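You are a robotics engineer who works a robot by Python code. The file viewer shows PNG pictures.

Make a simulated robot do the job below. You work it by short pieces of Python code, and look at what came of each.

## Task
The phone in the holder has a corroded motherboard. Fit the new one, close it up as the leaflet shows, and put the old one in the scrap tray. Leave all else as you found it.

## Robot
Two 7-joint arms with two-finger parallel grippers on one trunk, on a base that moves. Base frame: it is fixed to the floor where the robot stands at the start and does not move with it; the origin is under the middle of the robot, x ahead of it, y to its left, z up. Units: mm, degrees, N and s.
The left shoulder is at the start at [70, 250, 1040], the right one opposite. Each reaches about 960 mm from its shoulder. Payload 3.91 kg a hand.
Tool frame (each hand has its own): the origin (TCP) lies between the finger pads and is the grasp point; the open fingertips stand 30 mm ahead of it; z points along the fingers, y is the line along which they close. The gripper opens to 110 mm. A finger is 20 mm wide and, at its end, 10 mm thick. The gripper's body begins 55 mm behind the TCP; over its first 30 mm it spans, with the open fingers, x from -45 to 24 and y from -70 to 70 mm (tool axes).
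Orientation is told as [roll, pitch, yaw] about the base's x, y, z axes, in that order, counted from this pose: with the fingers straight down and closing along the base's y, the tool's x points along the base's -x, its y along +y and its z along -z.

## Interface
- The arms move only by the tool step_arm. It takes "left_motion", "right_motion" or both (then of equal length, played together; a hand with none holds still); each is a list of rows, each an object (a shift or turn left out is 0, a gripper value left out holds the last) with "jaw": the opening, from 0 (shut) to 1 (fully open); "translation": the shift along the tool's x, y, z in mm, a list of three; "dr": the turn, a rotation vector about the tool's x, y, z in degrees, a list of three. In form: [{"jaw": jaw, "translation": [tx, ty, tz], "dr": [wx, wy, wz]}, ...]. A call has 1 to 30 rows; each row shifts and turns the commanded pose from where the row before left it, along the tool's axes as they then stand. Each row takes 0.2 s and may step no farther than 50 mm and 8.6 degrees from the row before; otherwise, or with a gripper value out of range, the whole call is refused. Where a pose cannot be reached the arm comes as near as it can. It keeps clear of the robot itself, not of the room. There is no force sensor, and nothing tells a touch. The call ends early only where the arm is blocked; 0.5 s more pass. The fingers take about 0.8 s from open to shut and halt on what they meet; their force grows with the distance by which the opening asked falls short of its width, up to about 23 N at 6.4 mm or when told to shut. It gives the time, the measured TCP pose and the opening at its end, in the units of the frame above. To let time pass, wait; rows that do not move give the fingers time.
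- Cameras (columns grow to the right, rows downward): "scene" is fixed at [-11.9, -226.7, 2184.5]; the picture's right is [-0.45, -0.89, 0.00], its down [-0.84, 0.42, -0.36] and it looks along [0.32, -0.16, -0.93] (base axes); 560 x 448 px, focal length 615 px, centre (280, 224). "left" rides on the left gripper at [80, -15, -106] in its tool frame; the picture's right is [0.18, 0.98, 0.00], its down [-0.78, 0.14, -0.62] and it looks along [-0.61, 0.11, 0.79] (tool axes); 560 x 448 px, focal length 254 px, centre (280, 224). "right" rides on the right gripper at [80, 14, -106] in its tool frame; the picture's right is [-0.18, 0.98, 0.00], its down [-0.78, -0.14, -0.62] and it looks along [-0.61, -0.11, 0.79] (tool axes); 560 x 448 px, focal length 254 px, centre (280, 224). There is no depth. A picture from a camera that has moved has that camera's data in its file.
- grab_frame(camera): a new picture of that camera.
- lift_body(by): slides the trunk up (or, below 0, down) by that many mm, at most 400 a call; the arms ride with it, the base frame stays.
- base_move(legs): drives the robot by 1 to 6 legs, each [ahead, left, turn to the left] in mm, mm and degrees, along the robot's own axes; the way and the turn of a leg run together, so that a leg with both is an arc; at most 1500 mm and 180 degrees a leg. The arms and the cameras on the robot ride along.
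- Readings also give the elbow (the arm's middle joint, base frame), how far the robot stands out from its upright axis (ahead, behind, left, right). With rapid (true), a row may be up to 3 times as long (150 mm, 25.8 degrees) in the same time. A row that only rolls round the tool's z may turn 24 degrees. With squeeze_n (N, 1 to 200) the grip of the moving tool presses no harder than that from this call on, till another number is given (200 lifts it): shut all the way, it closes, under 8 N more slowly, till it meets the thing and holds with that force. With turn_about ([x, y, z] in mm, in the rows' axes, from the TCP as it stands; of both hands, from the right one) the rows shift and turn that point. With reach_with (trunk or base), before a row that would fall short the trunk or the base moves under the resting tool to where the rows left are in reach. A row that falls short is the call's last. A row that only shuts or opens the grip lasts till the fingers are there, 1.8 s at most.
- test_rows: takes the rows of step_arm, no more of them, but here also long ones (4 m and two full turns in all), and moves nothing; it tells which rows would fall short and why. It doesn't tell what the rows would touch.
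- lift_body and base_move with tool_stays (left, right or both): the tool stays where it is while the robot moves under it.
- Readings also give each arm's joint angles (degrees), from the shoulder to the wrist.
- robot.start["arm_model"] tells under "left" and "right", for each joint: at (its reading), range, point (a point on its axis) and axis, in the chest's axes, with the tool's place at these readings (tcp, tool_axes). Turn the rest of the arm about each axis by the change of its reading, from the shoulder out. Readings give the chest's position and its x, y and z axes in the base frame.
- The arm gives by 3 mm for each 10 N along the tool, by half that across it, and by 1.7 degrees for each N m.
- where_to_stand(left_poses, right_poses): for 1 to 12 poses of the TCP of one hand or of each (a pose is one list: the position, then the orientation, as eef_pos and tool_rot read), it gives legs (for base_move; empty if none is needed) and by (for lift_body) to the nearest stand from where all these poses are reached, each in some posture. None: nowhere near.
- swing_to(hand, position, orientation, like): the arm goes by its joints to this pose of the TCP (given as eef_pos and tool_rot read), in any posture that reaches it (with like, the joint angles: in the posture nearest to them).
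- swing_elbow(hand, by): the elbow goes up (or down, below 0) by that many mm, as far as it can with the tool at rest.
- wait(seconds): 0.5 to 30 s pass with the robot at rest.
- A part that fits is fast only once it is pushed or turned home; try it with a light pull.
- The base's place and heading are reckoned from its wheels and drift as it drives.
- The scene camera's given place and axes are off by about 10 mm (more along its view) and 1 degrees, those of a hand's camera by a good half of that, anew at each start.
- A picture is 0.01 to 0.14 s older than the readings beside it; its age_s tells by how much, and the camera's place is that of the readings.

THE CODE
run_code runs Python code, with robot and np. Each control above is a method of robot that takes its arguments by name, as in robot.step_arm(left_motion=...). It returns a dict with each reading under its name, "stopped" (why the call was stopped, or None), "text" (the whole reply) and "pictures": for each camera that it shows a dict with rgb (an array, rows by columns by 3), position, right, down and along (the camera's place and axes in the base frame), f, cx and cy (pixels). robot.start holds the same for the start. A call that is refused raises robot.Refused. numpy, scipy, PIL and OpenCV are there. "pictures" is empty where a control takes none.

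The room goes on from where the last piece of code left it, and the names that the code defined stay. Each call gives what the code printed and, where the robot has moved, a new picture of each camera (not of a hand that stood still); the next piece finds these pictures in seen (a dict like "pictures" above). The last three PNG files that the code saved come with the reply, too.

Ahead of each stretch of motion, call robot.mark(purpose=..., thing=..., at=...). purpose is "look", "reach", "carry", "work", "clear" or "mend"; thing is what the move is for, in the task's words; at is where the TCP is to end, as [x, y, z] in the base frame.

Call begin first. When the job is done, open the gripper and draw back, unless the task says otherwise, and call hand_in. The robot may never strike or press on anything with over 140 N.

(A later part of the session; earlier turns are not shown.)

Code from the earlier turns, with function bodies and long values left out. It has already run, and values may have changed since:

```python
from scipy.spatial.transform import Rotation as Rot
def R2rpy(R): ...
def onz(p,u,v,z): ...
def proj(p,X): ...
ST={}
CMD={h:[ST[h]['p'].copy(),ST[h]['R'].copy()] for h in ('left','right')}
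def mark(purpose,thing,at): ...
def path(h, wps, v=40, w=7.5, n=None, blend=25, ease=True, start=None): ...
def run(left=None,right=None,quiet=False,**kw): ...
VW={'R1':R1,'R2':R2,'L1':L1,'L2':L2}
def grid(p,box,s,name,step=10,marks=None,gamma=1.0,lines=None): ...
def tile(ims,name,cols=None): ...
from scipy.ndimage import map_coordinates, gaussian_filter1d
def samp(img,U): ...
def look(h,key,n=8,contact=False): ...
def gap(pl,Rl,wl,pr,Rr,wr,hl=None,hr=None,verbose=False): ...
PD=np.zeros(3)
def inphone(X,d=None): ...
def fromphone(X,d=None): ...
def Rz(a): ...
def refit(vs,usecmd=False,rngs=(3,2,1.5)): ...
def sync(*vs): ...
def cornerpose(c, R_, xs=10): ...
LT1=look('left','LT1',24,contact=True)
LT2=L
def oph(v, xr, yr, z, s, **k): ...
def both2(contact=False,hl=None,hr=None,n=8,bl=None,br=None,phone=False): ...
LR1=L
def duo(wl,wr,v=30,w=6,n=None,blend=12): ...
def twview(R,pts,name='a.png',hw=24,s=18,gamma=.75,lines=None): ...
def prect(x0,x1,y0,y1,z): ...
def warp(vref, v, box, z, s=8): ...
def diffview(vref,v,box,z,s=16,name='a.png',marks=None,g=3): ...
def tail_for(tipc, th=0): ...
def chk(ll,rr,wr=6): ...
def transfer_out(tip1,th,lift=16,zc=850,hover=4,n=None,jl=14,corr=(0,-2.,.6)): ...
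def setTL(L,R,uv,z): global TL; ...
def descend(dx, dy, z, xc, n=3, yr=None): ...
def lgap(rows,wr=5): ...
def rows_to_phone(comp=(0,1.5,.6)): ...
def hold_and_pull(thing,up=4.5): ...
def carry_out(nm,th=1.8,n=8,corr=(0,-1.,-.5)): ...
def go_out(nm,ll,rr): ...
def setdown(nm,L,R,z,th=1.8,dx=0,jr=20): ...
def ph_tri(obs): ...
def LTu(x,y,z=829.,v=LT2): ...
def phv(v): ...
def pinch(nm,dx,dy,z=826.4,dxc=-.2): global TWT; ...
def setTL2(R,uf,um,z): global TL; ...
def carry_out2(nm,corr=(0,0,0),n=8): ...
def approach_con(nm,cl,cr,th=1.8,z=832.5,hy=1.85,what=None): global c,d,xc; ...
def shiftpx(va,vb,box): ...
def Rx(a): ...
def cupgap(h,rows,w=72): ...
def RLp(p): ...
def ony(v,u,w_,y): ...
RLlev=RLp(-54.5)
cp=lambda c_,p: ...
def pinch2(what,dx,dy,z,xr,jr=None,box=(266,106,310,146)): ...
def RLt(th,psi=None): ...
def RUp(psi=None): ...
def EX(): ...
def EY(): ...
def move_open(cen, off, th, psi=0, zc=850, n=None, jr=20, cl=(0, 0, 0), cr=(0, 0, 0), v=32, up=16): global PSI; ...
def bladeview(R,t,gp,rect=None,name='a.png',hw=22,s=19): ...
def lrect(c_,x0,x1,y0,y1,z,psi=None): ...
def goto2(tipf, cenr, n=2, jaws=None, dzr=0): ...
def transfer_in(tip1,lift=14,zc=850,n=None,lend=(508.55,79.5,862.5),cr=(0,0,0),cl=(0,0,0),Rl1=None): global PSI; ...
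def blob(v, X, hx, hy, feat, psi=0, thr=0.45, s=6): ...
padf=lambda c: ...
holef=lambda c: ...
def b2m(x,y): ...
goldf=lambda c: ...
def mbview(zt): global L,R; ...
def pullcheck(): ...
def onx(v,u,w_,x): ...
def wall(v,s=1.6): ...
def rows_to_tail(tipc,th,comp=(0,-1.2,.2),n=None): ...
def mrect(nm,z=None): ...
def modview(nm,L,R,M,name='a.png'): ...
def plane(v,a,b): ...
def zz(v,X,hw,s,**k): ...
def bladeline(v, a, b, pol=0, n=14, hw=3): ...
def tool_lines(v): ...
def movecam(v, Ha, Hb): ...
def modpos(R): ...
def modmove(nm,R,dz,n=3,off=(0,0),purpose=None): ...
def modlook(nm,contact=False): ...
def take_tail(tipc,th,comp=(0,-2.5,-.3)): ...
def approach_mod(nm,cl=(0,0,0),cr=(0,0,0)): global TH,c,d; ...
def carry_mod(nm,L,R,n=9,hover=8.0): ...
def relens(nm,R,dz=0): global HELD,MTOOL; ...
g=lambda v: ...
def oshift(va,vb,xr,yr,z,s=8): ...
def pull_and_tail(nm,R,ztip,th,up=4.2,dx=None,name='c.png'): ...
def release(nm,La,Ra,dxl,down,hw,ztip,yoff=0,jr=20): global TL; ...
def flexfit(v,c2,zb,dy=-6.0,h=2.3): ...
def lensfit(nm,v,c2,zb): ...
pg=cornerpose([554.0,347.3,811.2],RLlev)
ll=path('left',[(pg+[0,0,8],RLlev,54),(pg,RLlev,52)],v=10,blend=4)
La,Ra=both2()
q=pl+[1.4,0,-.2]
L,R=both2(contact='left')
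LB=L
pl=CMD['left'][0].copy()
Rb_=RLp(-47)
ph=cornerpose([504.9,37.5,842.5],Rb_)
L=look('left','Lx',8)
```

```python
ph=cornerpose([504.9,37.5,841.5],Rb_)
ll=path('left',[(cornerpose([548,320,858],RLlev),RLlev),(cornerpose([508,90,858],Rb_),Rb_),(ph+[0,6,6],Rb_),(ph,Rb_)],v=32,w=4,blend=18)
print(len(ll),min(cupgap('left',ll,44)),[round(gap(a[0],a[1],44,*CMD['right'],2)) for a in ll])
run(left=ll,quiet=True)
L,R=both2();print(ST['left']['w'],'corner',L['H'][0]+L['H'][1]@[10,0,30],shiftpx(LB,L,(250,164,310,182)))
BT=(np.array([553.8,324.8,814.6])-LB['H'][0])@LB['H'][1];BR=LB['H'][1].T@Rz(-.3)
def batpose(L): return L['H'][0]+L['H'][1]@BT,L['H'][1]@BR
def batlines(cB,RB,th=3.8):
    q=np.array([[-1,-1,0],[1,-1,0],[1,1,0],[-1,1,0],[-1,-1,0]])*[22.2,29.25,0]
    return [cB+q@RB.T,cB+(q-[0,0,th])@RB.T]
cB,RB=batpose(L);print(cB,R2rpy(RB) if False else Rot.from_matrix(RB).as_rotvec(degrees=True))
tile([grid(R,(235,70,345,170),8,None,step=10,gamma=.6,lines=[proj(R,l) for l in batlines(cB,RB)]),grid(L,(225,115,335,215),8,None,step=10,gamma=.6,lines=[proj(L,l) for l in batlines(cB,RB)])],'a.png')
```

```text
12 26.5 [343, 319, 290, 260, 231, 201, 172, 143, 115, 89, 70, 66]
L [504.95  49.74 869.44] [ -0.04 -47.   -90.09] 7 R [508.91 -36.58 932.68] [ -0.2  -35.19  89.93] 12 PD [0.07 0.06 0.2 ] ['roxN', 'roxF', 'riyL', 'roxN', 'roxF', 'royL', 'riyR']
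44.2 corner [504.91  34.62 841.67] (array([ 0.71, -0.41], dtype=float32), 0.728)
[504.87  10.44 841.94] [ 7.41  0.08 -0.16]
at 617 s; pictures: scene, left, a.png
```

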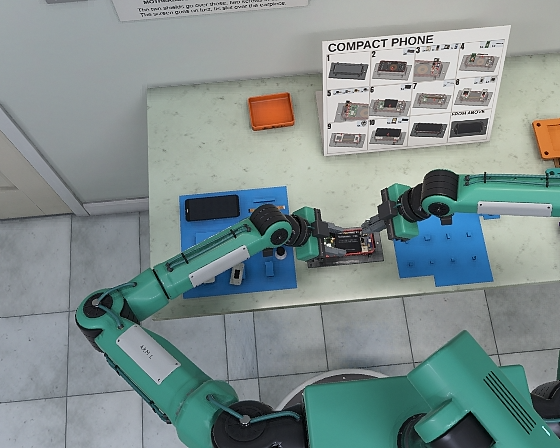

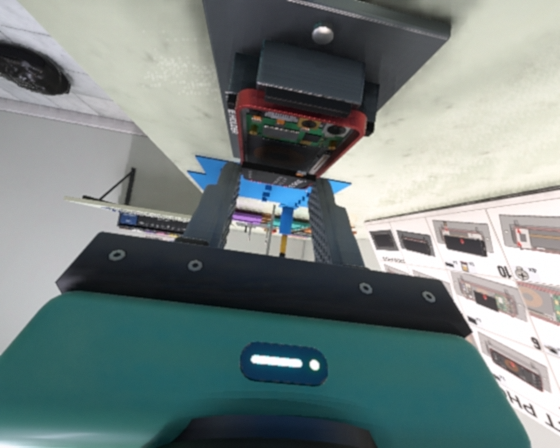

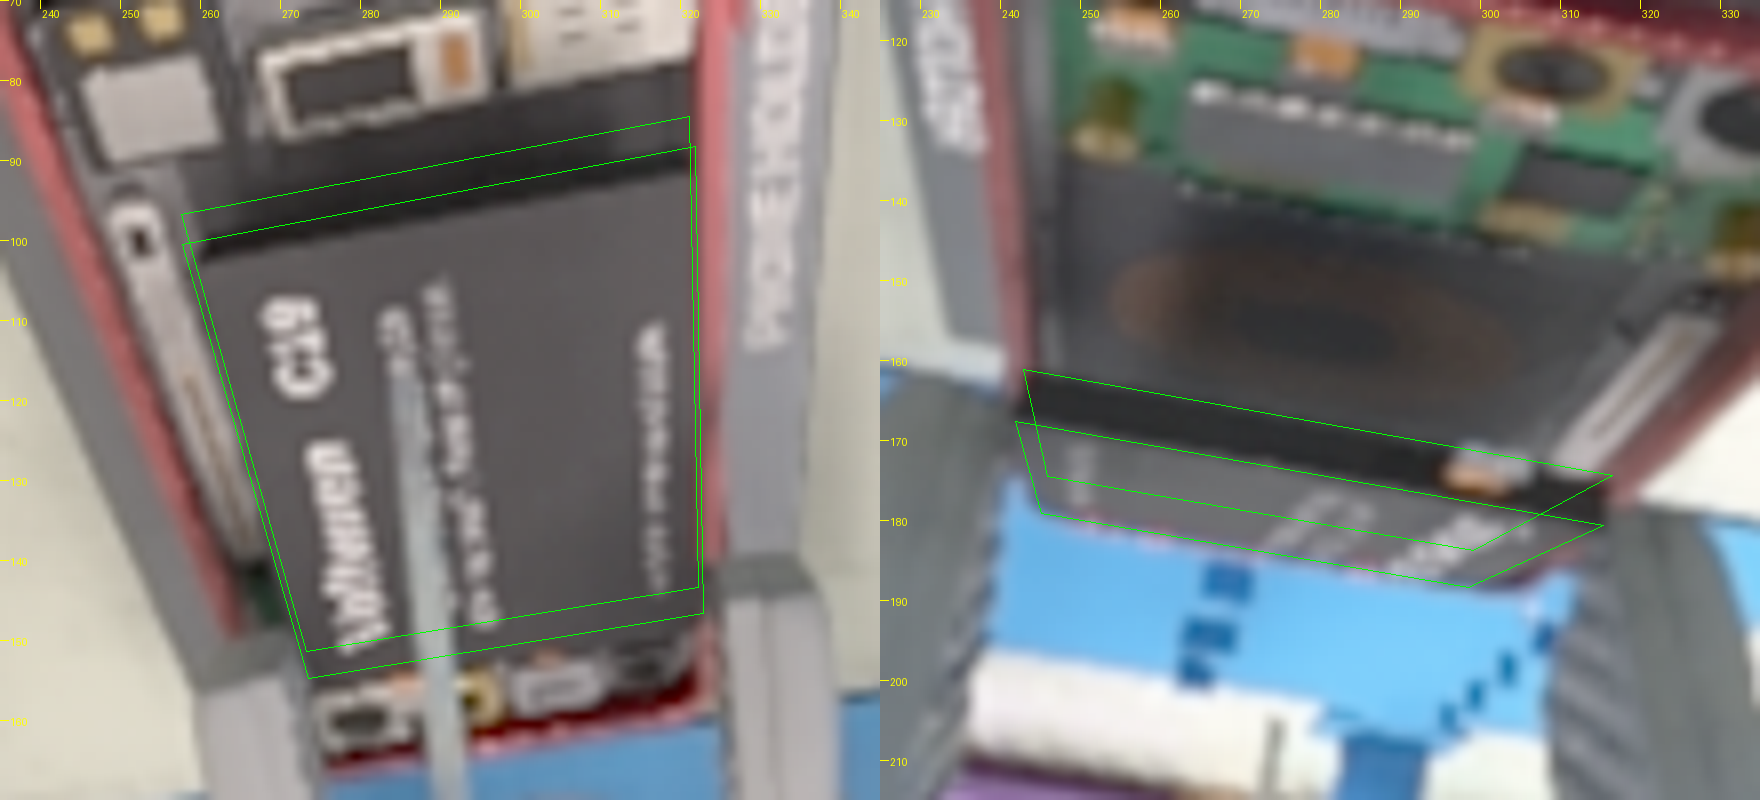

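```python
def planeimg(v,c0,Rp_,xs,ys):
    X=c0+xs[:,None,None]*Rp_[:,0]+ys[None,:,None]*Rp_[:,1];U=proj(v,X);o=samp(v['rgbf'],U).mean(-1);ok=(U[...,0]>1)&(U[...,0]<559)&(U[...,1]>1)&(U[...,1]<447)
    return o,ok,U
from scipy.ndimage import gaussian_filter
BSEAT=np.array([504.9,13.25,829.85])
xs=np.arange(-20,20.1,.25);ys=np.arange(-27,27.1,.25)
def hp(o): return gaussian_filter(o,2.5)-gaussian_filter(o,12)
TB=[hp(planeimg(phv(VW[k]),BSEAT,np.eye(3),xs,ys)[0]) for k in ('R225','R217')]
def batfit(v,c0,R0,maskfn=None,free=(0,1,5)):
    def pose(p):
        x=np.zeros(6);x[list(free)]=p;return c0+x[:3],Rot.from_rotvec(x[3:],degrees=True).as_matrix()@R0
    o,ok,U=planeimg(v,c0,R0,xs,ys);m=ok if maskfn is None else ok&maskfn(U)
    def f(p):
        a=hp(planeimg(v,*pose(p),xs,ys)[0])[m];b=TB[0][m];return -(a@b)/np.linalg.norm(a)/np.linalg.norm(b)
    from scipy.optimize import minimize
    best=min(([0,dy]+[0]*(len(free)-2) for dy in np.arange(-4,4.1,.5)),key=f)
    s=minimize(f,best,method='Powell',options=dict(xtol=.01,ftol=1e-5));print('fit',s.x,'ncc',-s.fun)
    return pose(s.x)
notw=lambda U:np.abs(U[...,0]-(285.3+(U[...,1]-116)*.125))>4.5
c2,R2_=batfit(R,cB,RB,notw)
print(inphone(c2),Rot.from_matrix(R2_).as_rotvec(degrees=True))
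tile([grid(R,(235,70,345,170),8,None,step=10,gamma=.6,lines=[proj(R,l) for l in batlines(c2,R2_)]),grid(L,(225,115,335,215),8,None,step=10,gamma=.6,lines=[proj(L,l) for l in batlines(c2,R2_)])],'b.png')
v=phv(VW['R225']);grid(v,(255,30,345,130),9,'c.png',step=10,gamma=.6,lines=[proj(v,l) for l in batlines(BSEAT,np.eye(3))])
```

```text
fit [-0.36  5.25 -0.47] ncc 0.935866
[504.42  15.64 841.94] [ 7.41  0.05 -0.64]
at 617 s; pictures: b.png, c.png
```

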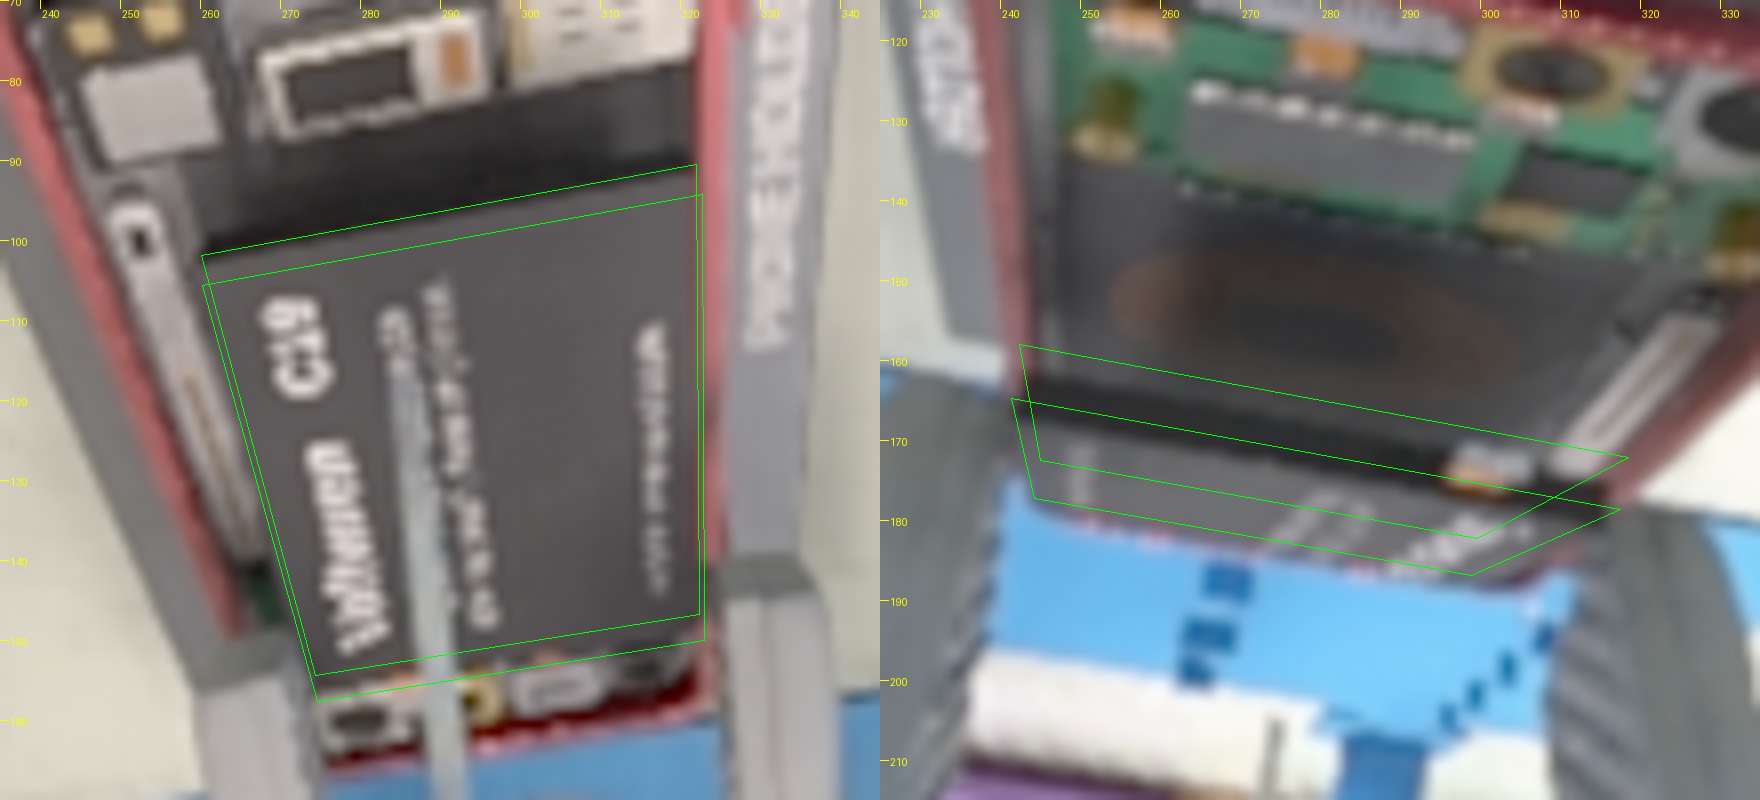

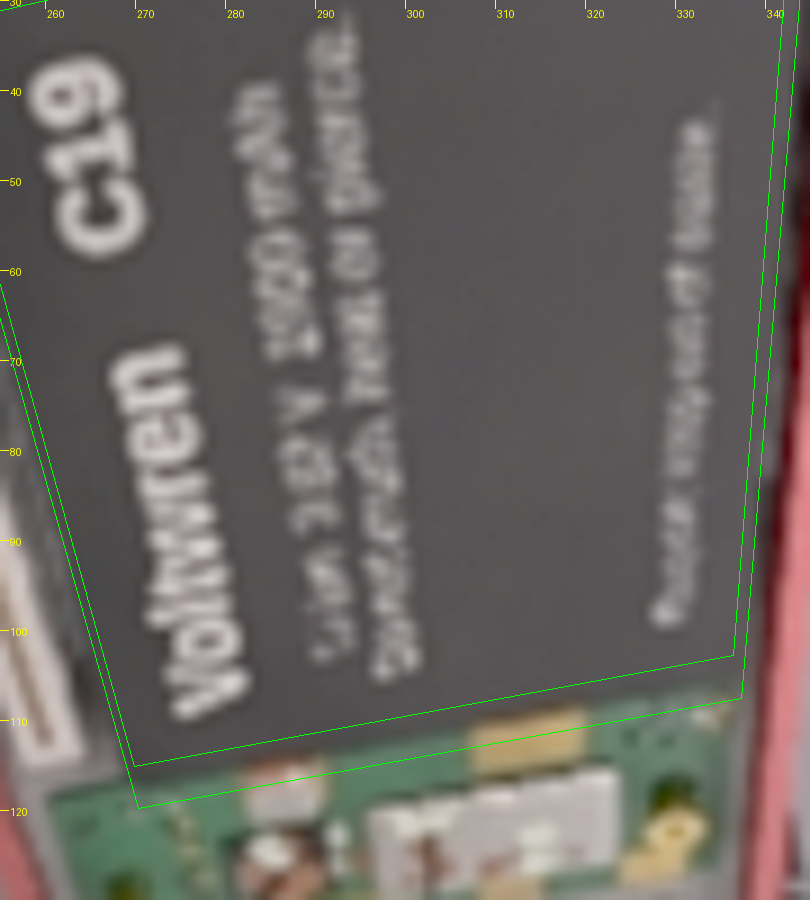

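```python
def ncc(a,b,m): a=a[m]-a[m].mean();b=b[m]-b[m].mean();return a@b/np.linalg.norm(a)/np.linalg.norm(b)
xs2=np.arange(0,19,.25);ys2=np.arange(6,24,.25)
for nm_,v in (('LT1',LT1),('LT2',LT2),('LR1',LR1)):
    out=[]
    for z in np.arange(828.4,830.7,.2):
        c0=np.array([504.9,13.25,z]);a=hp(planeimg(phv(v),c0,np.eye(3),xs2,ys2)[0]);b=hp(planeimg(phv(VW['R225']),c0,np.eye(3),xs2,ys2)[0]);out.append(round(ncc(a,b,np.ones_like(a,bool)),2))
    print(nm_,dict(zip(np.round(np.arange(828.4,830.7,.2),1).tolist(),map(float,out))))
tile([oph(v,(478,532),(-24,52),829.4,11,step=5,gamma=.6) for v in (LT1,VW['R225'])],'a.png')
```

```text
LT1 {828.4: 0.9700000286102295, 828.6: 0.9800000190734863, 828.8: 0.9700000286102295, 829.0: 0.949999988079071, 829.2: 0.9200000166893005, 829.4: 0.8799999952316284, 829.6: 0.8399999737739563, 829.8: 0.800000011920929, 830.0: 0.7699999809265137, 830.2: 0.75, 830.4: 0.7300000190734863, 830.6: 0.7200000286102295}
LT2 {828.4: 0.8299999833106995, 828.6: 0.8799999952316284, 828.8: 0.9200000166893005, 829.0: 0.949999988079071, 829.2: 0.9599999785423279, 829.4: 0.949999988079071, 829.6: 0.9200000166893005, 829.8: 0.8799999952316284, 830.0: 0.8299999833106995, 830.2: 0.7799999713897705, 830.4: 0.7300000190734863, 830.6: 0.6899999976158142}
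LR1 {828.4: 0.9200000166893005, 828.6: 0.949999988079071, 828.8: 0.9700000286102295, 829.0: 0.9700000286102295, 829.2: 0.9399999976158142, 829.4: 0.8999999761581421, 829.6: 0.8500000238418579, 829.8: 0.8100000023841858, 830.0: 0.7799999713897705, 830.2: 0.75, 830.4: 0.7300000190734863, 830.6: 0.7099999785423279}
at 617 s; pictures: a.png
```

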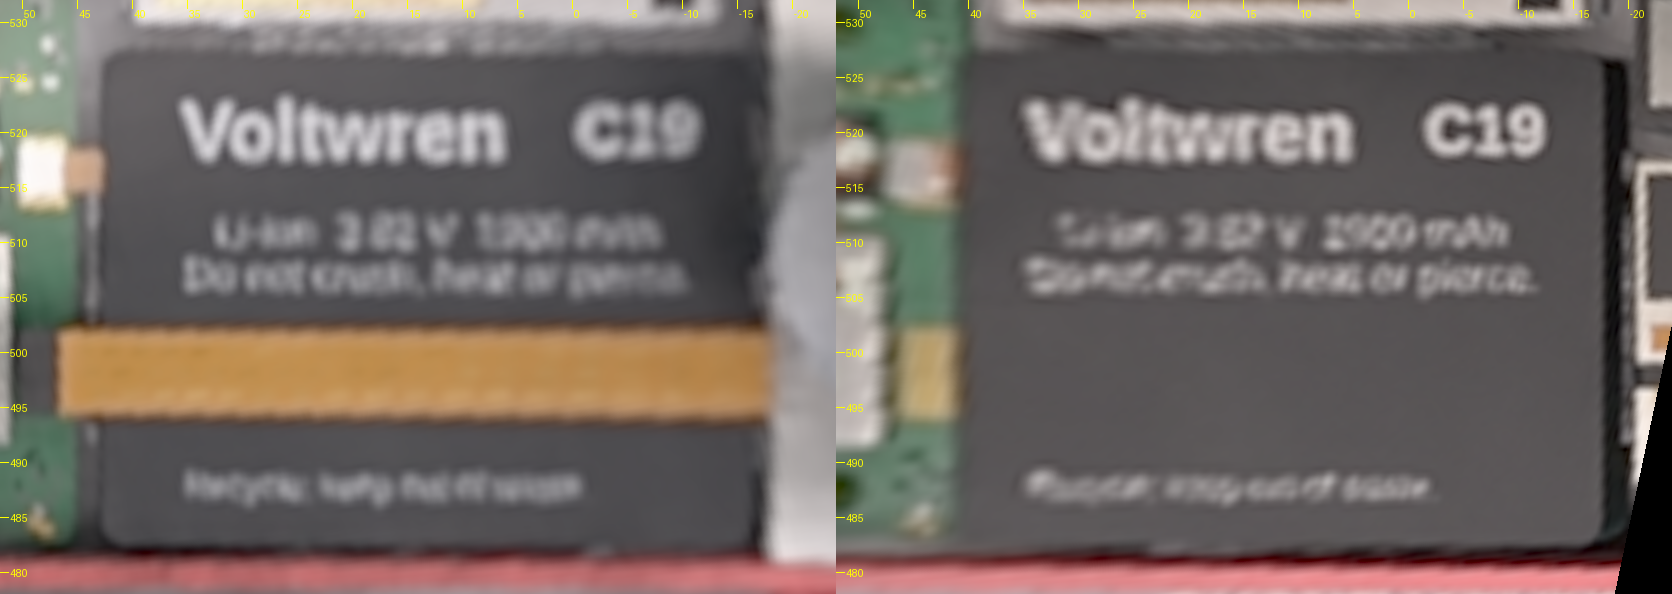

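```python
BSEAT=np.array([504.9,12.4,828.9])
TB=[hp(planeimg(phv(VW['R225']),BSEAT,np.eye(3),xs,ys)[0])]
def batlines(cB,RB,th=3.5):
    q=np.array([[-1,-1,0],[1,-1,0],[1,1,0],[-1,1,0],[-1,-1,0]])*[22.3,29.3,0]
    return [cB+q@RB.T,cB+(q-[0,0,th])@RB.T]
def edge_v(v,A,B,rng=3,pol=1):
    # offset (px, downward) of the dark-to-light edge from the projected segment
    U=proj(v,A+(B-A)*np.linspace(.08,.65,30)[:,None]);oo=np.arange(-rng,rng+.01,.1)
    P=samp(v['rgbf'],U[:,None,:]+np.c_[0*oo,oo][None]).mean(-1).mean(0);g_=pol*np.gradient(gaussian_filter1d(P,3));i=g_.argmax();w=np.clip(g_-.5*g_[i],0,None);return (w@oo)/w.sum()
def batfull(L,R,c0,R0):
    c_,R_=c0,R0
    for _ in range(3):
        c_,R_=batfit(R,c_,R_,notw)
        ln=batlines(c_,R_)[0];dv=edge_v(L,ln[3],ln[2]);dz=dv/(proj(L,ln[3]+[0,0,1])-proj(L,ln[3]))[1]
        print('dz',round(dz,2));c_=c_+np.array([0,-.9*dz,dz])*.8
    return batfit(R,c_,R_,notw)
c2,R2_=batfull(L,R,c2+[0,-1.5,0],R2_)
print(inphone(c2),Rot.from_matrix(R2_).as_rotvec(degrees=True))
tile([grid(R,(235,70,345,170),8,None,step=10,gamma=.6,lines=[proj(R,l) for l in batlines(c2,R2_)]),grid(L,(225,115,335,215),8,None,step=10,gamma=.6,lines=[proj(L,l) for l in batlines(c2,R2_)])],'b.png')
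BT=(c2-L['H'][0])@L['H'][1];BR=L['H'][1].T@R2_;print(BT)
```

```text
fit [-0.06 -0.42 -0.09] ncc 0.94007343
dz 0.93
fit [-0.05 -0.26  0.01] ncc 0.937267
dz -0.08
fit [-0.    0.01 -0.01] ncc 0.93744713
dz 0.0
fit [ 0.    0.01 -0.  ] ncc 0.93744224
[504.3   12.87 842.62] [ 7.41  0.05 -0.72]
[-5.51 -0.48 45.22]
at 617 s; pictures: b.png
```

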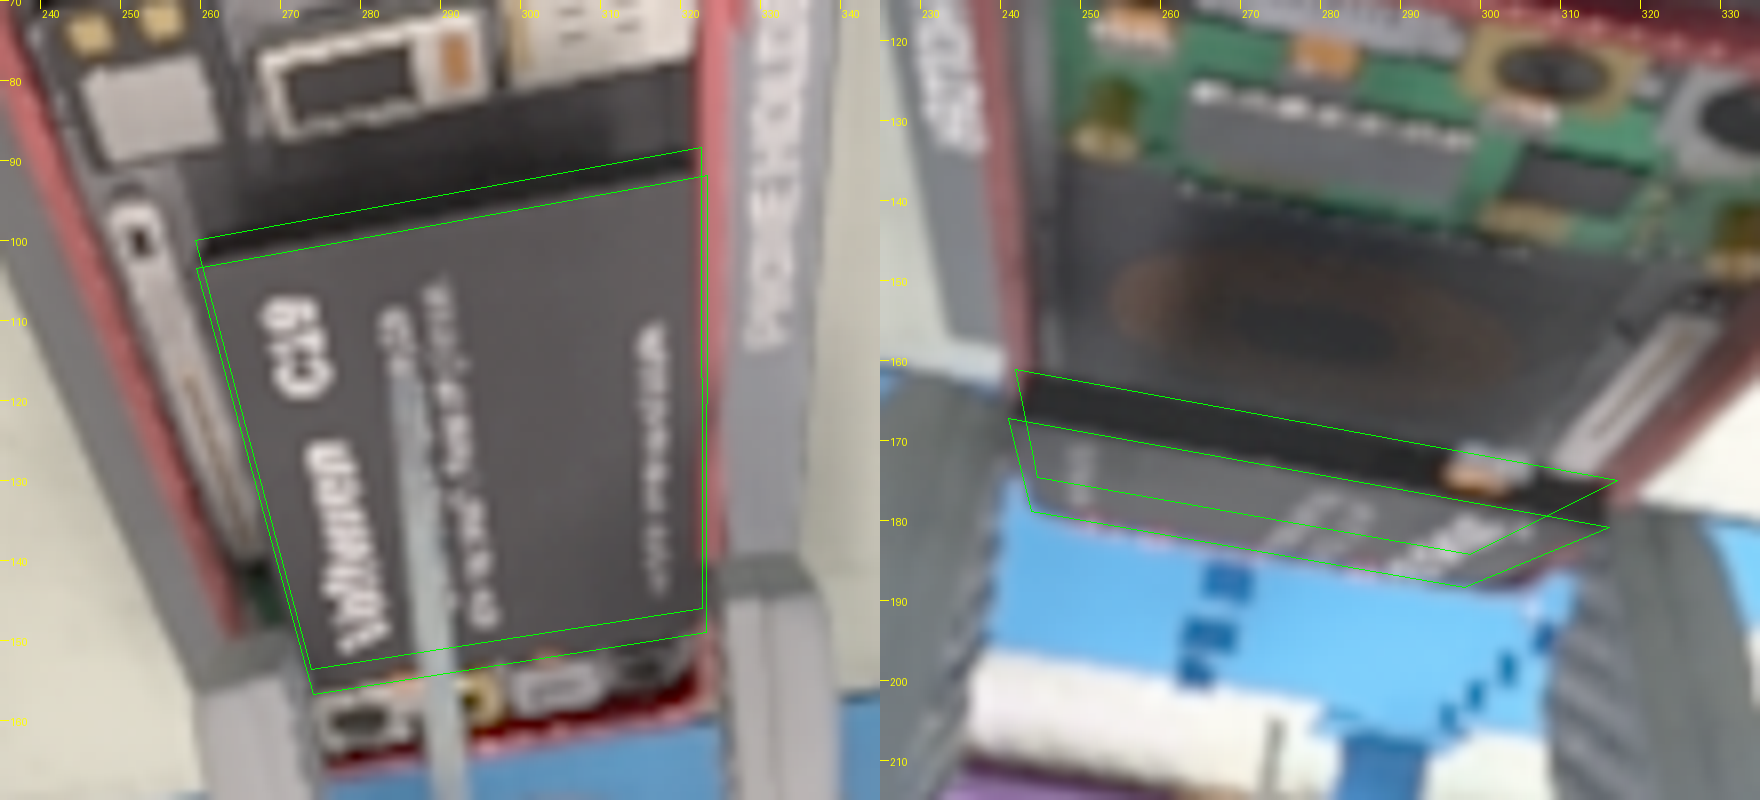

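```python
def bat_target(dz,tilt_=8.9,dy=.2,dx=0):
    RBt=Rz(PD[2])@Rx(tilt_);edge=fromphone([504.9+dx,-16.9+dy,825.4+dz]);cBt=edge-RBt@[0,-29.3,-3.5]
    Rh=RBt@BR.T;return cBt-Rh@BT,Rh
def batlook():
    L,R=both2();cB,RB=batpose(L);c2,R2_=batfit(R,cB,RB,notw)
    e=inphone(c2+R2_@[0,-29.3,-3.5])-[504.9,-16.9,825.4];print('far edge rel seat',e,'rot',Rot.from_matrix(R2_).as_rotvec(degrees=True)-[0,0,PD[2]],'finger corner',L['H'][0]+L['H'][1]@[10,0,30],'lag',L['H'][0]-CMD['left'][0])
    tile([grid(R,(235,60,345,160),8,None,step=10,gamma=.6,lines=[proj(R,fromphone(batlines(BSEAT,np.eye(3))[1]))]),grid(L,(225,115,335,215),8,None,step=10,gamma=.6)],'a.png')
    return L,R,c2,R2_
sync(L);CMD['left'][1]=L['H'][1].copy()
p,Rh=bat_target(2.0)
ll=path('left',[(p,Rh)],v=3.5,n=3)
run(left=ll,quiet=True)
L,R,c2,R2_=batlook()
```

```text
L [505.49  48.3  863.26] [ -0.02 -45.69 -89.28] 7 R [508.97 -36.74 932.58] [ -0.2  -35.2   89.93] 10 PD [0.07 0.01 0.2 ] ['roxN', 'roxF', 'riyL', 'roxN', 'roxF', 'royL', 'riyR']
fit [0.01 0.14 0.07] ncc 0.94270813
far edge rel seat [0.43 0.7  2.31] rot [ 8.71  0.11 -0.04] finger corner [505.66  33.82 835.15] lag [0.56 0.43 0.1 ]
at 618 s; pictures: scene, left, a.png
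```

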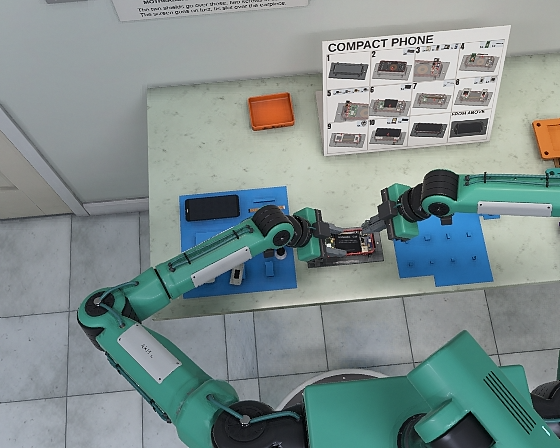

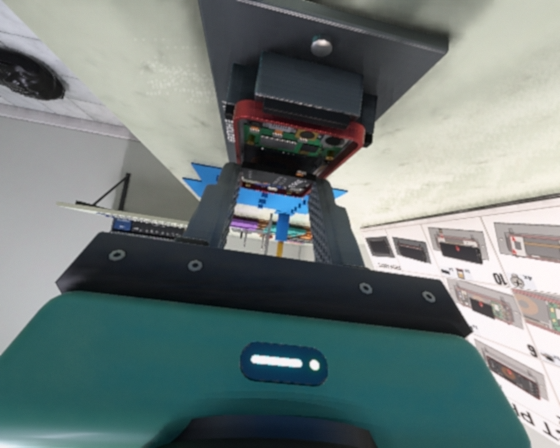

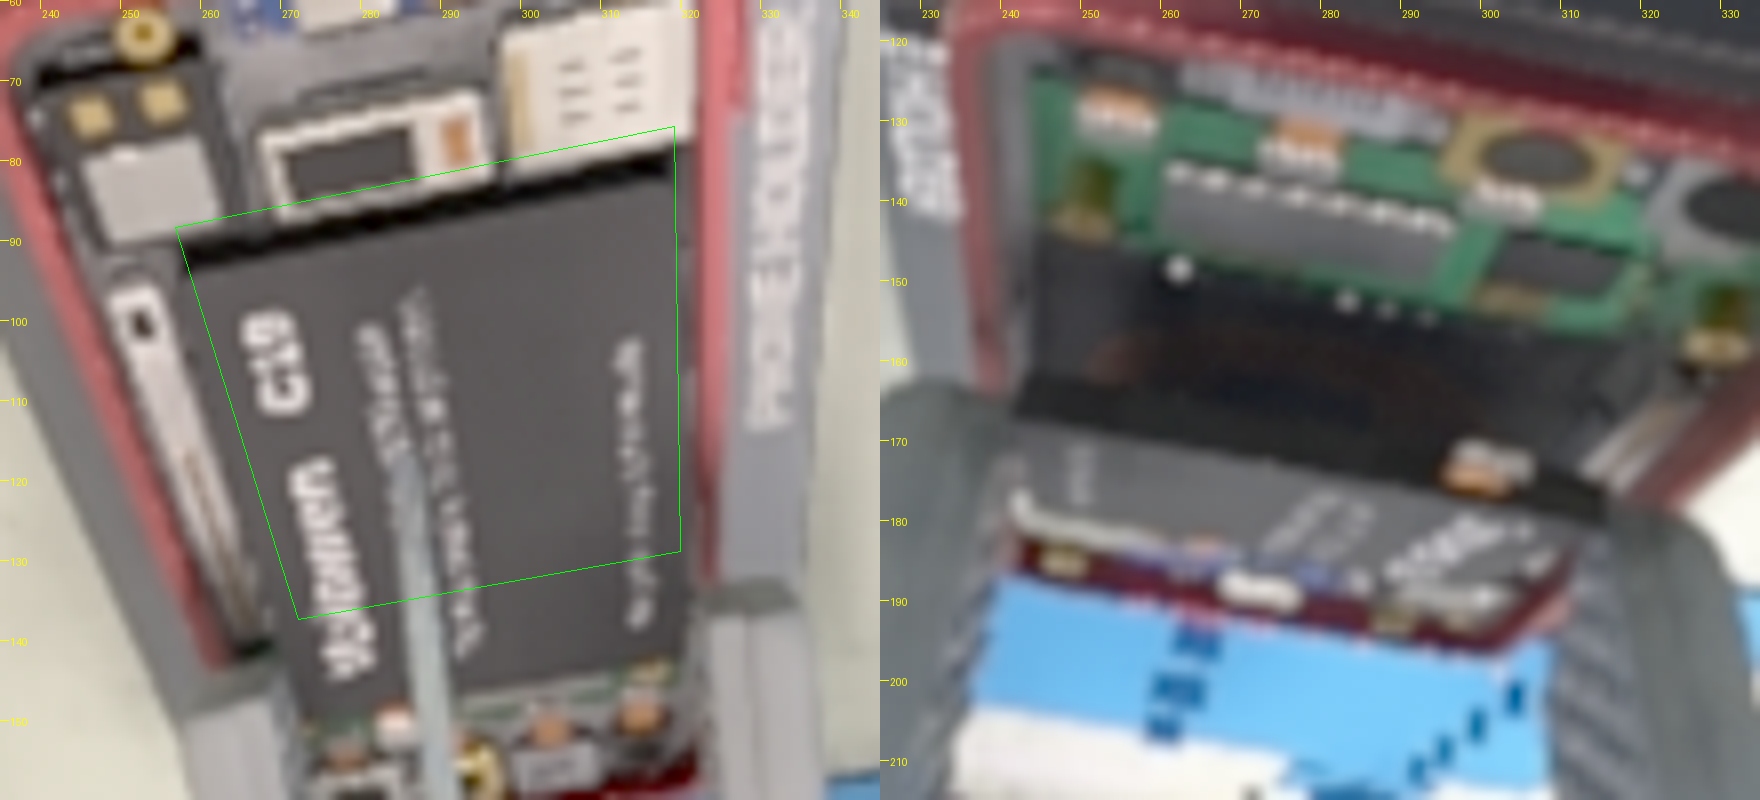

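```python
sync(L);pl,Rl=CMD['left'][0].copy(),CMD['left'][1]
run(left=[(pl+[-.3,-.35,-.8],Rl,None),(pl+[-.3,-.35,-1.8],Rl,None),(pl+[-.3,-.35,-2.5],Rl,None)],quiet=True)
L,R,c2,R2_=batlook()
```

```text
L [505.55  48.67 861.43] [ -0.02 -45.78 -89.27] 7 R [508.97 -36.69 932.65] [ -0.2  -35.2   89.93] 12 PD [0.11 0.02 0.18] ['roxN', 'roxF', 'riyL', 'roxN', 'roxF', 'royL', 'riyR']
fit [-0.05  0.55 -0.06] ncc 0.9471299
far edge rel seat [0.36 1.4  0.59] rot [ 8.62  0.1  -0.13] finger corner [505.72  34.14 833.35] lag [0.36 0.72 0.67]
at 618 s; pictures: scene, a.png
```

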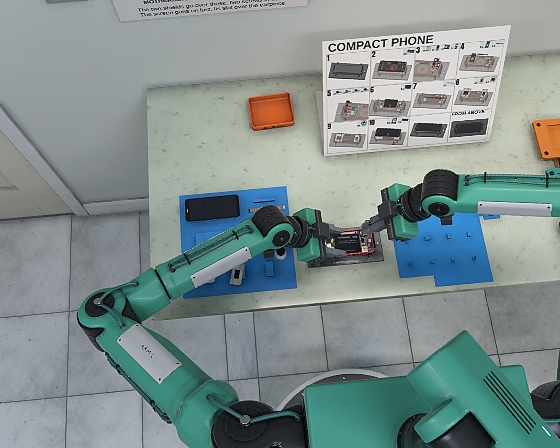

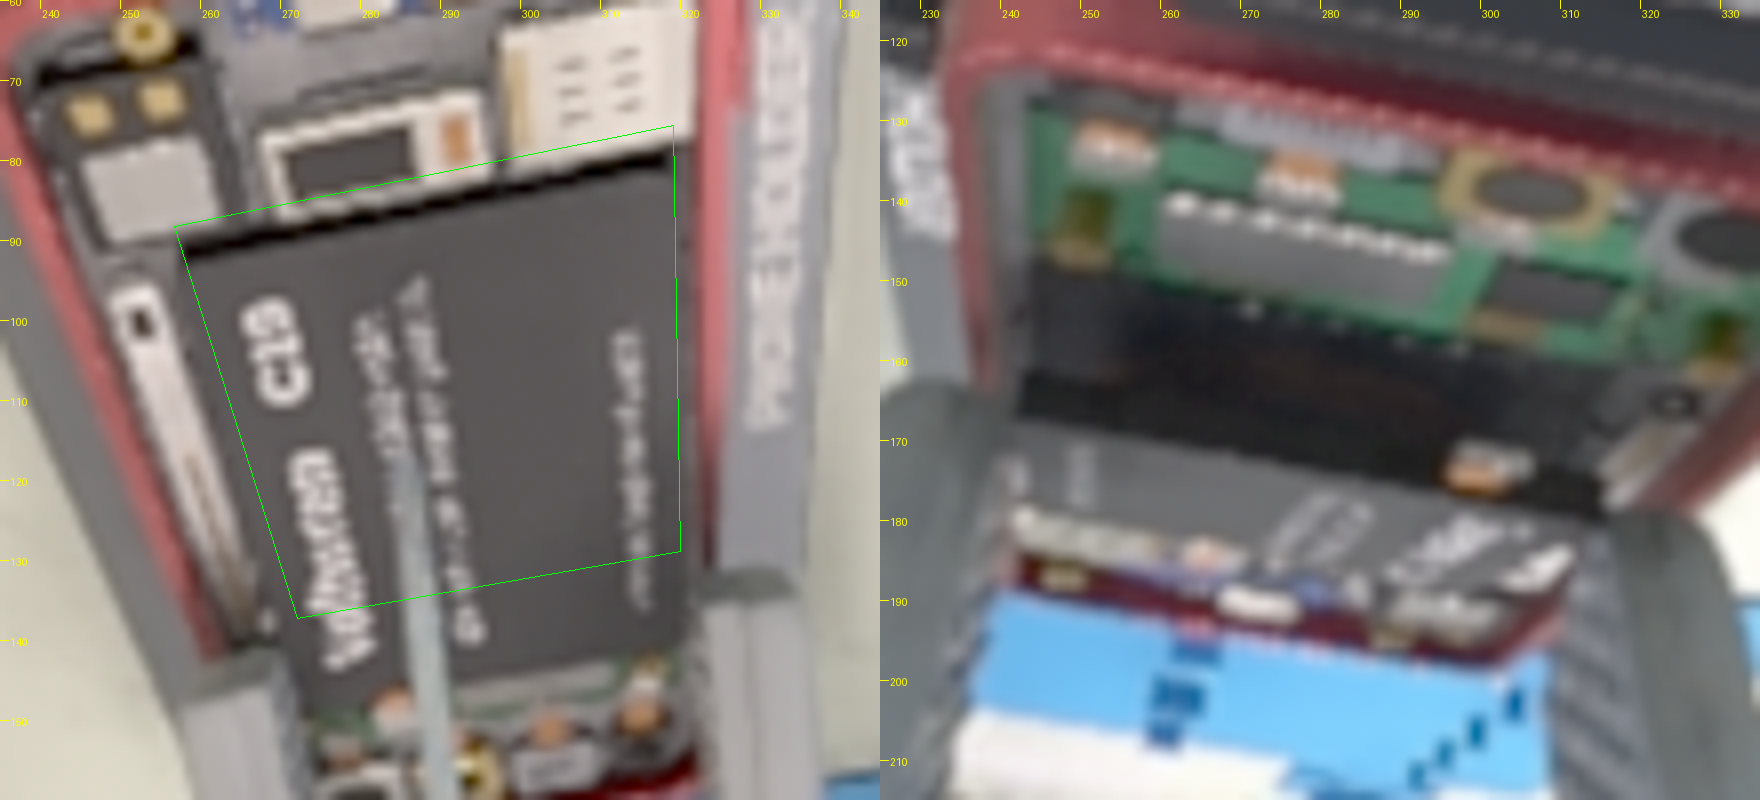

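```python
Lp=L;sync(L);pl=CMD['left'][0].copy()
run(left=[(pl+[-.2,-.8,-.2],Rl,None),(pl+[-.35,-1.3,-.7],Rl,None),(pl+[-.35,-1.3,-.7],Rl,None)],quiet=True)
L,R,c2,R2_=batlook();print(shiftpx(Lp,L,(270,172,308,186)))
```

```text
L [504.55  48.14 860.23] [ -0.05 -45.8  -89.21] 7 R [509.03 -36.28 932.6 ] [ -0.18 -35.18  89.92] 12 PD [-0.03 -0.02  0.19] ['roxN', 'roxF', 'riyL', 'roxN', 'roxF', 'royL', 'riyR']
fit [0.14 1.09 0.15] ncc 0.918761
far edge rel seat [-0.17  1.45 -0.59] rot [8.6  0.14 0.11] finger corner [504.72  33.6  832.14] lag [-0.65  0.77 -0.51]
(array([0.36, 0.03], dtype=float32), 0.962)
at 619 s; pictures: scene, a.png
```

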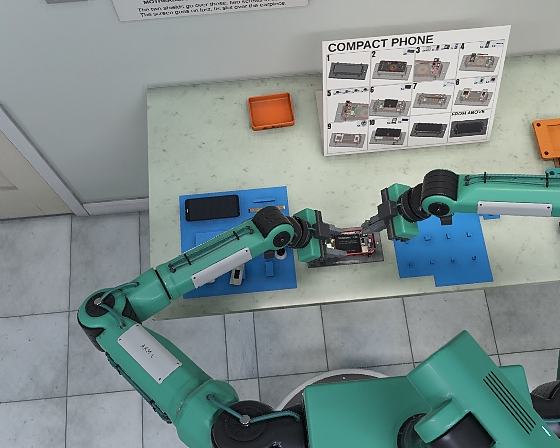

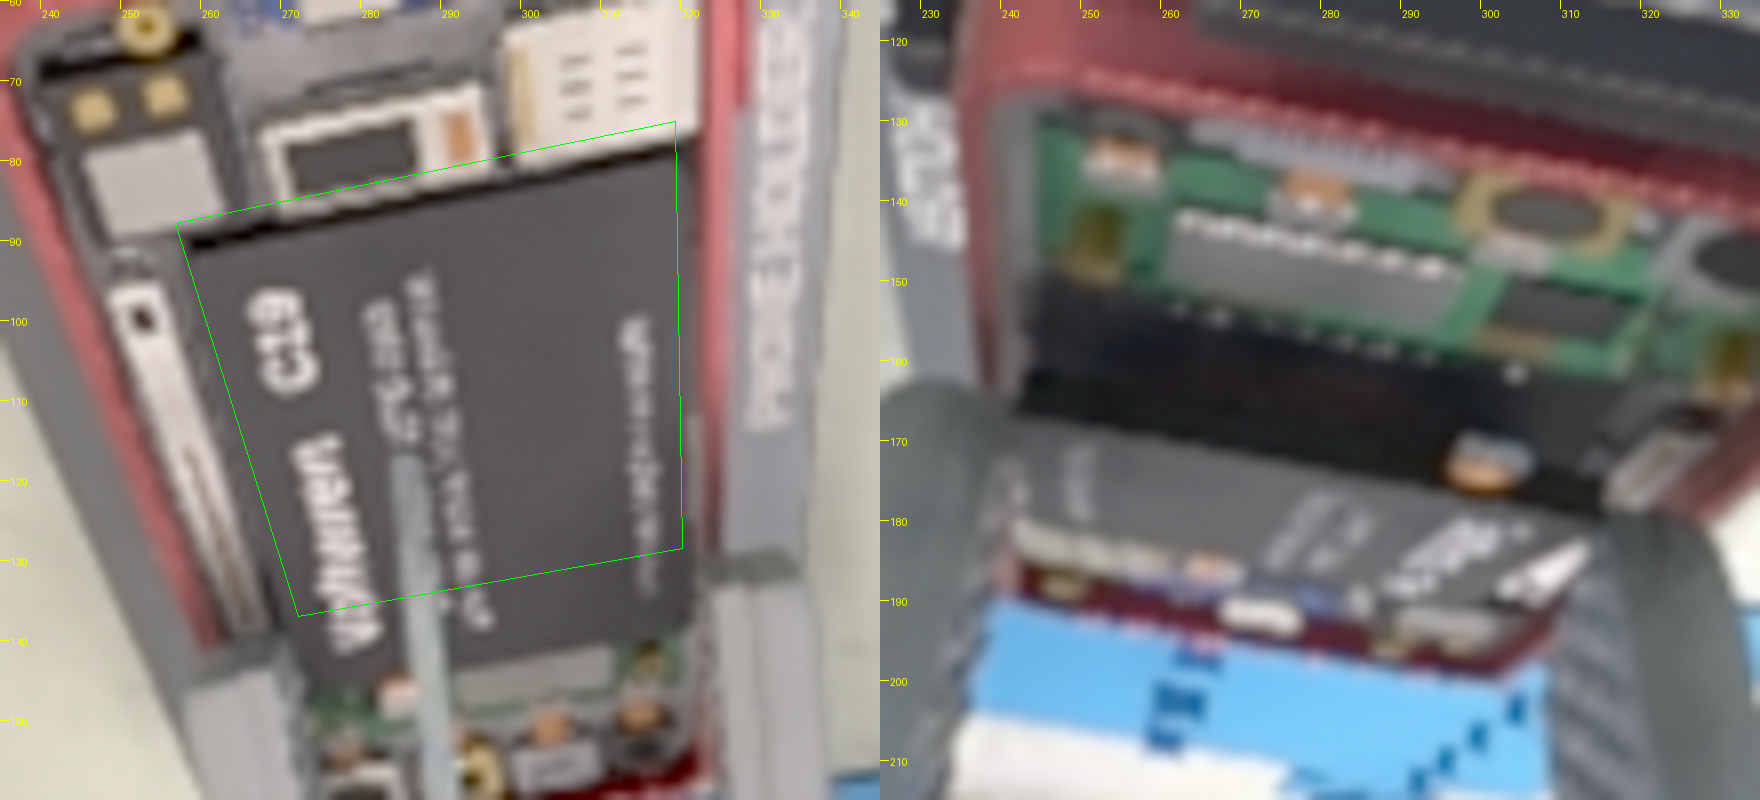

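```python
def faredge(v,yoff=0):
    v=phv(v);A=np.array([484,-16.9+yoff,828.9]);B=np.array([526,-16.9+yoff,828.9])
    sc=(proj(v,A+[0,1,0])-proj(v,A))[1]
    return [round(edge_v(v,a,b,rng=2.5)/sc,2) for a,b in ((A,B),(B,A))]
print('now',faredge(R,-.49))
v=VW['R225'];print(proj(phv(v),np.array([[484,-16.9,828.9],[526,-16.9,828.9]])),faredge(v))
tile([oph(v_,(478,532),(-26,10),828.9,14,step=5,gamma=.6,lines=[batlines(BSEAT,np.eye(3))[0]]) for v_ in (v,R)],'b.png')
```

```text
now [np.float64(0.94), np.float64(0.9)]
[[342.24   7.42]
 [247.53  29.23]] [np.float64(-0.46), np.float64(-0.48)]
at 619 s; pictures: b.png
```

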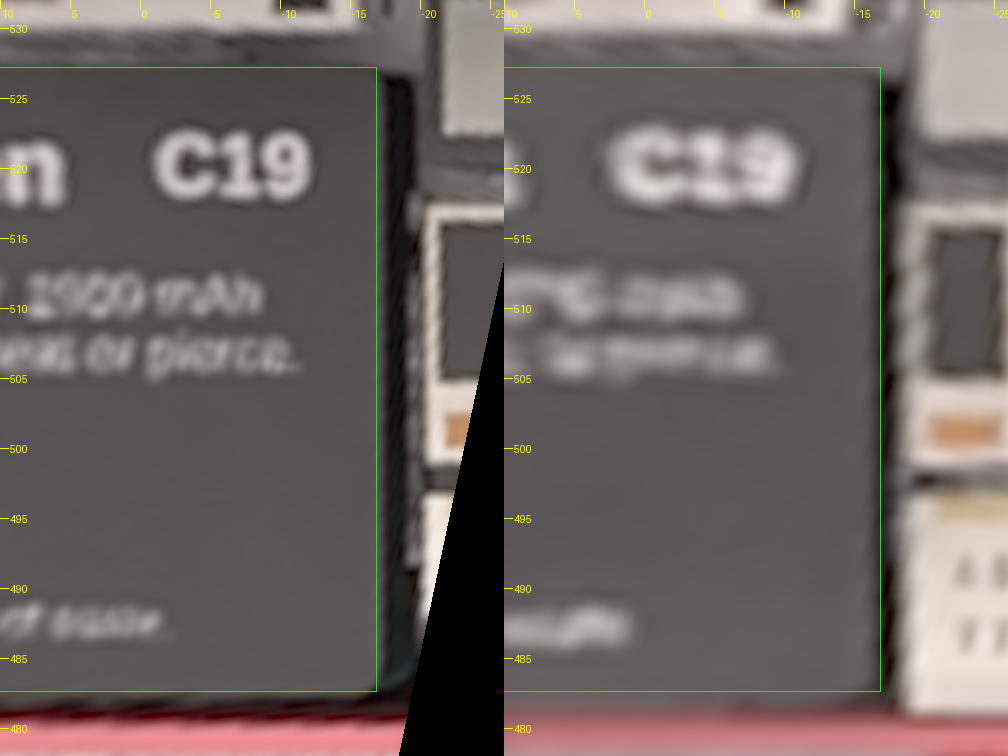

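```python
Lp=L;sync(L);pl=CMD['left'][0].copy()
run(left=[(pl+[.1,-.7,.3],Rl,None),(pl+[.1,-1.2,.3],Rl,None),(pl+[.1,-1.2,.3],Rl,None)],quiet=True)
L,R,c2,R2_=batlook();print(shiftpx(Lp,L,(270,172,308,186)),'far edge',faredge(R,-.49))
```

```text
L [504.47  47.82 860.54] [  0.03 -45.54 -89.29] 7 R [509.05 -35.78 932.66] [ -0.18 -35.16  89.93] 12 PD [-0.04 -0.03  0.2 ] ['roxN', 'roxF', 'riyL', 'roxN', 'roxF', 'royL', 'riyR']
fit [ 0.19  1.21 -0.05] ncc 0.9275009
far edge rel seat [-0.29  1.42 -0.58] rot [ 8.86  0.06 -0.12] finger corner [504.67  33.41 832.39] lag [-0.18  0.88  0.01]
(array([0.03, 0.01], dtype=float32), 1.0) far edge [np.float64(0.84), np.float64(0.81)]
at 620 s; pictures: scene, a.png
```

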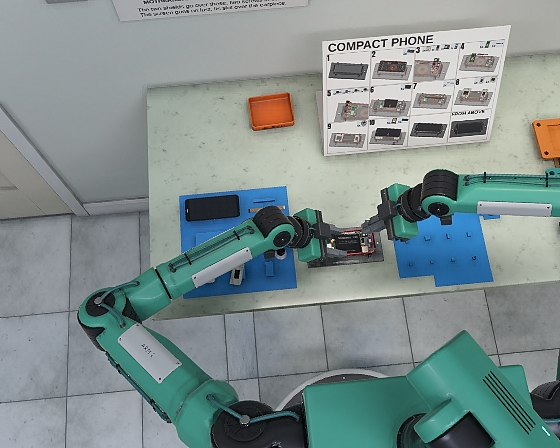

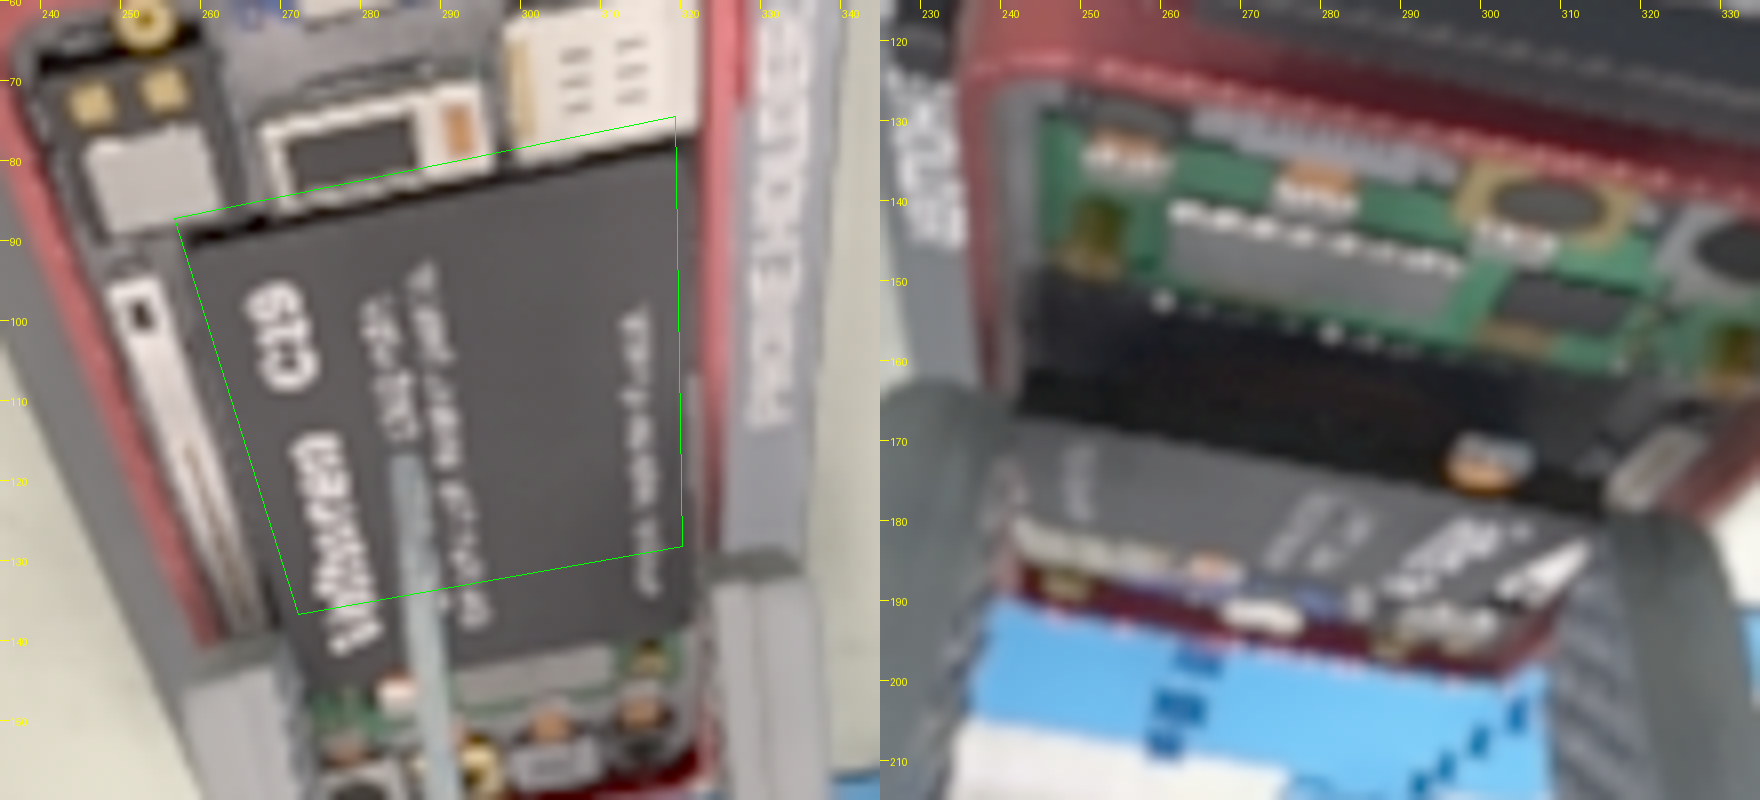

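```python
pl=CMD['left'][0].copy()
mark('clear','battery, let go',pl+[0,0,8])
run(left=[(pl+[0,.5,0],Rl,None),(pl+[0,.5,0],Rl,52),(pl+[0,.5,0],Rl,52),(pl+[0,1,3],Rl,52),(pl+[0,1,8],Rl,52)],quiet=True,squeeze_n=200)
L,R=both2();c2,R2_=batfit(phv(R),BSEAT.copy(),np.eye(3),notw);print(c2-BSEAT)
tile([grid(R,(235,60,345,160),8,None,step=10,gamma=.6,lines=[proj(R,fromphone(batlines(BSEAT,np.eye(3))[0]))]),grid(L,(225,105,335,205),8,None,step=10,gamma=.6,lines=[proj(L,fromphone(batlines(BSEAT,np.eye(3))[0]))])],'c.png')
```

```text
L [505.34  47.17 868.11] [ -0.09 -45.42 -89.17] 7 R [508.98 -36.26 932.64] [ -0.19 -35.17  89.91] 12 PD [-0.03 -0.    0.17] ['roxN', 'roxF', 'riyL', 'roxN', 'roxF', 'royL', 'riyR']
fit [-0.22  1.48  0.  ] ncc 0.94050395
[-0.22  1.48  0.  ]
at 622 s; pictures: scene, left, c.png
```

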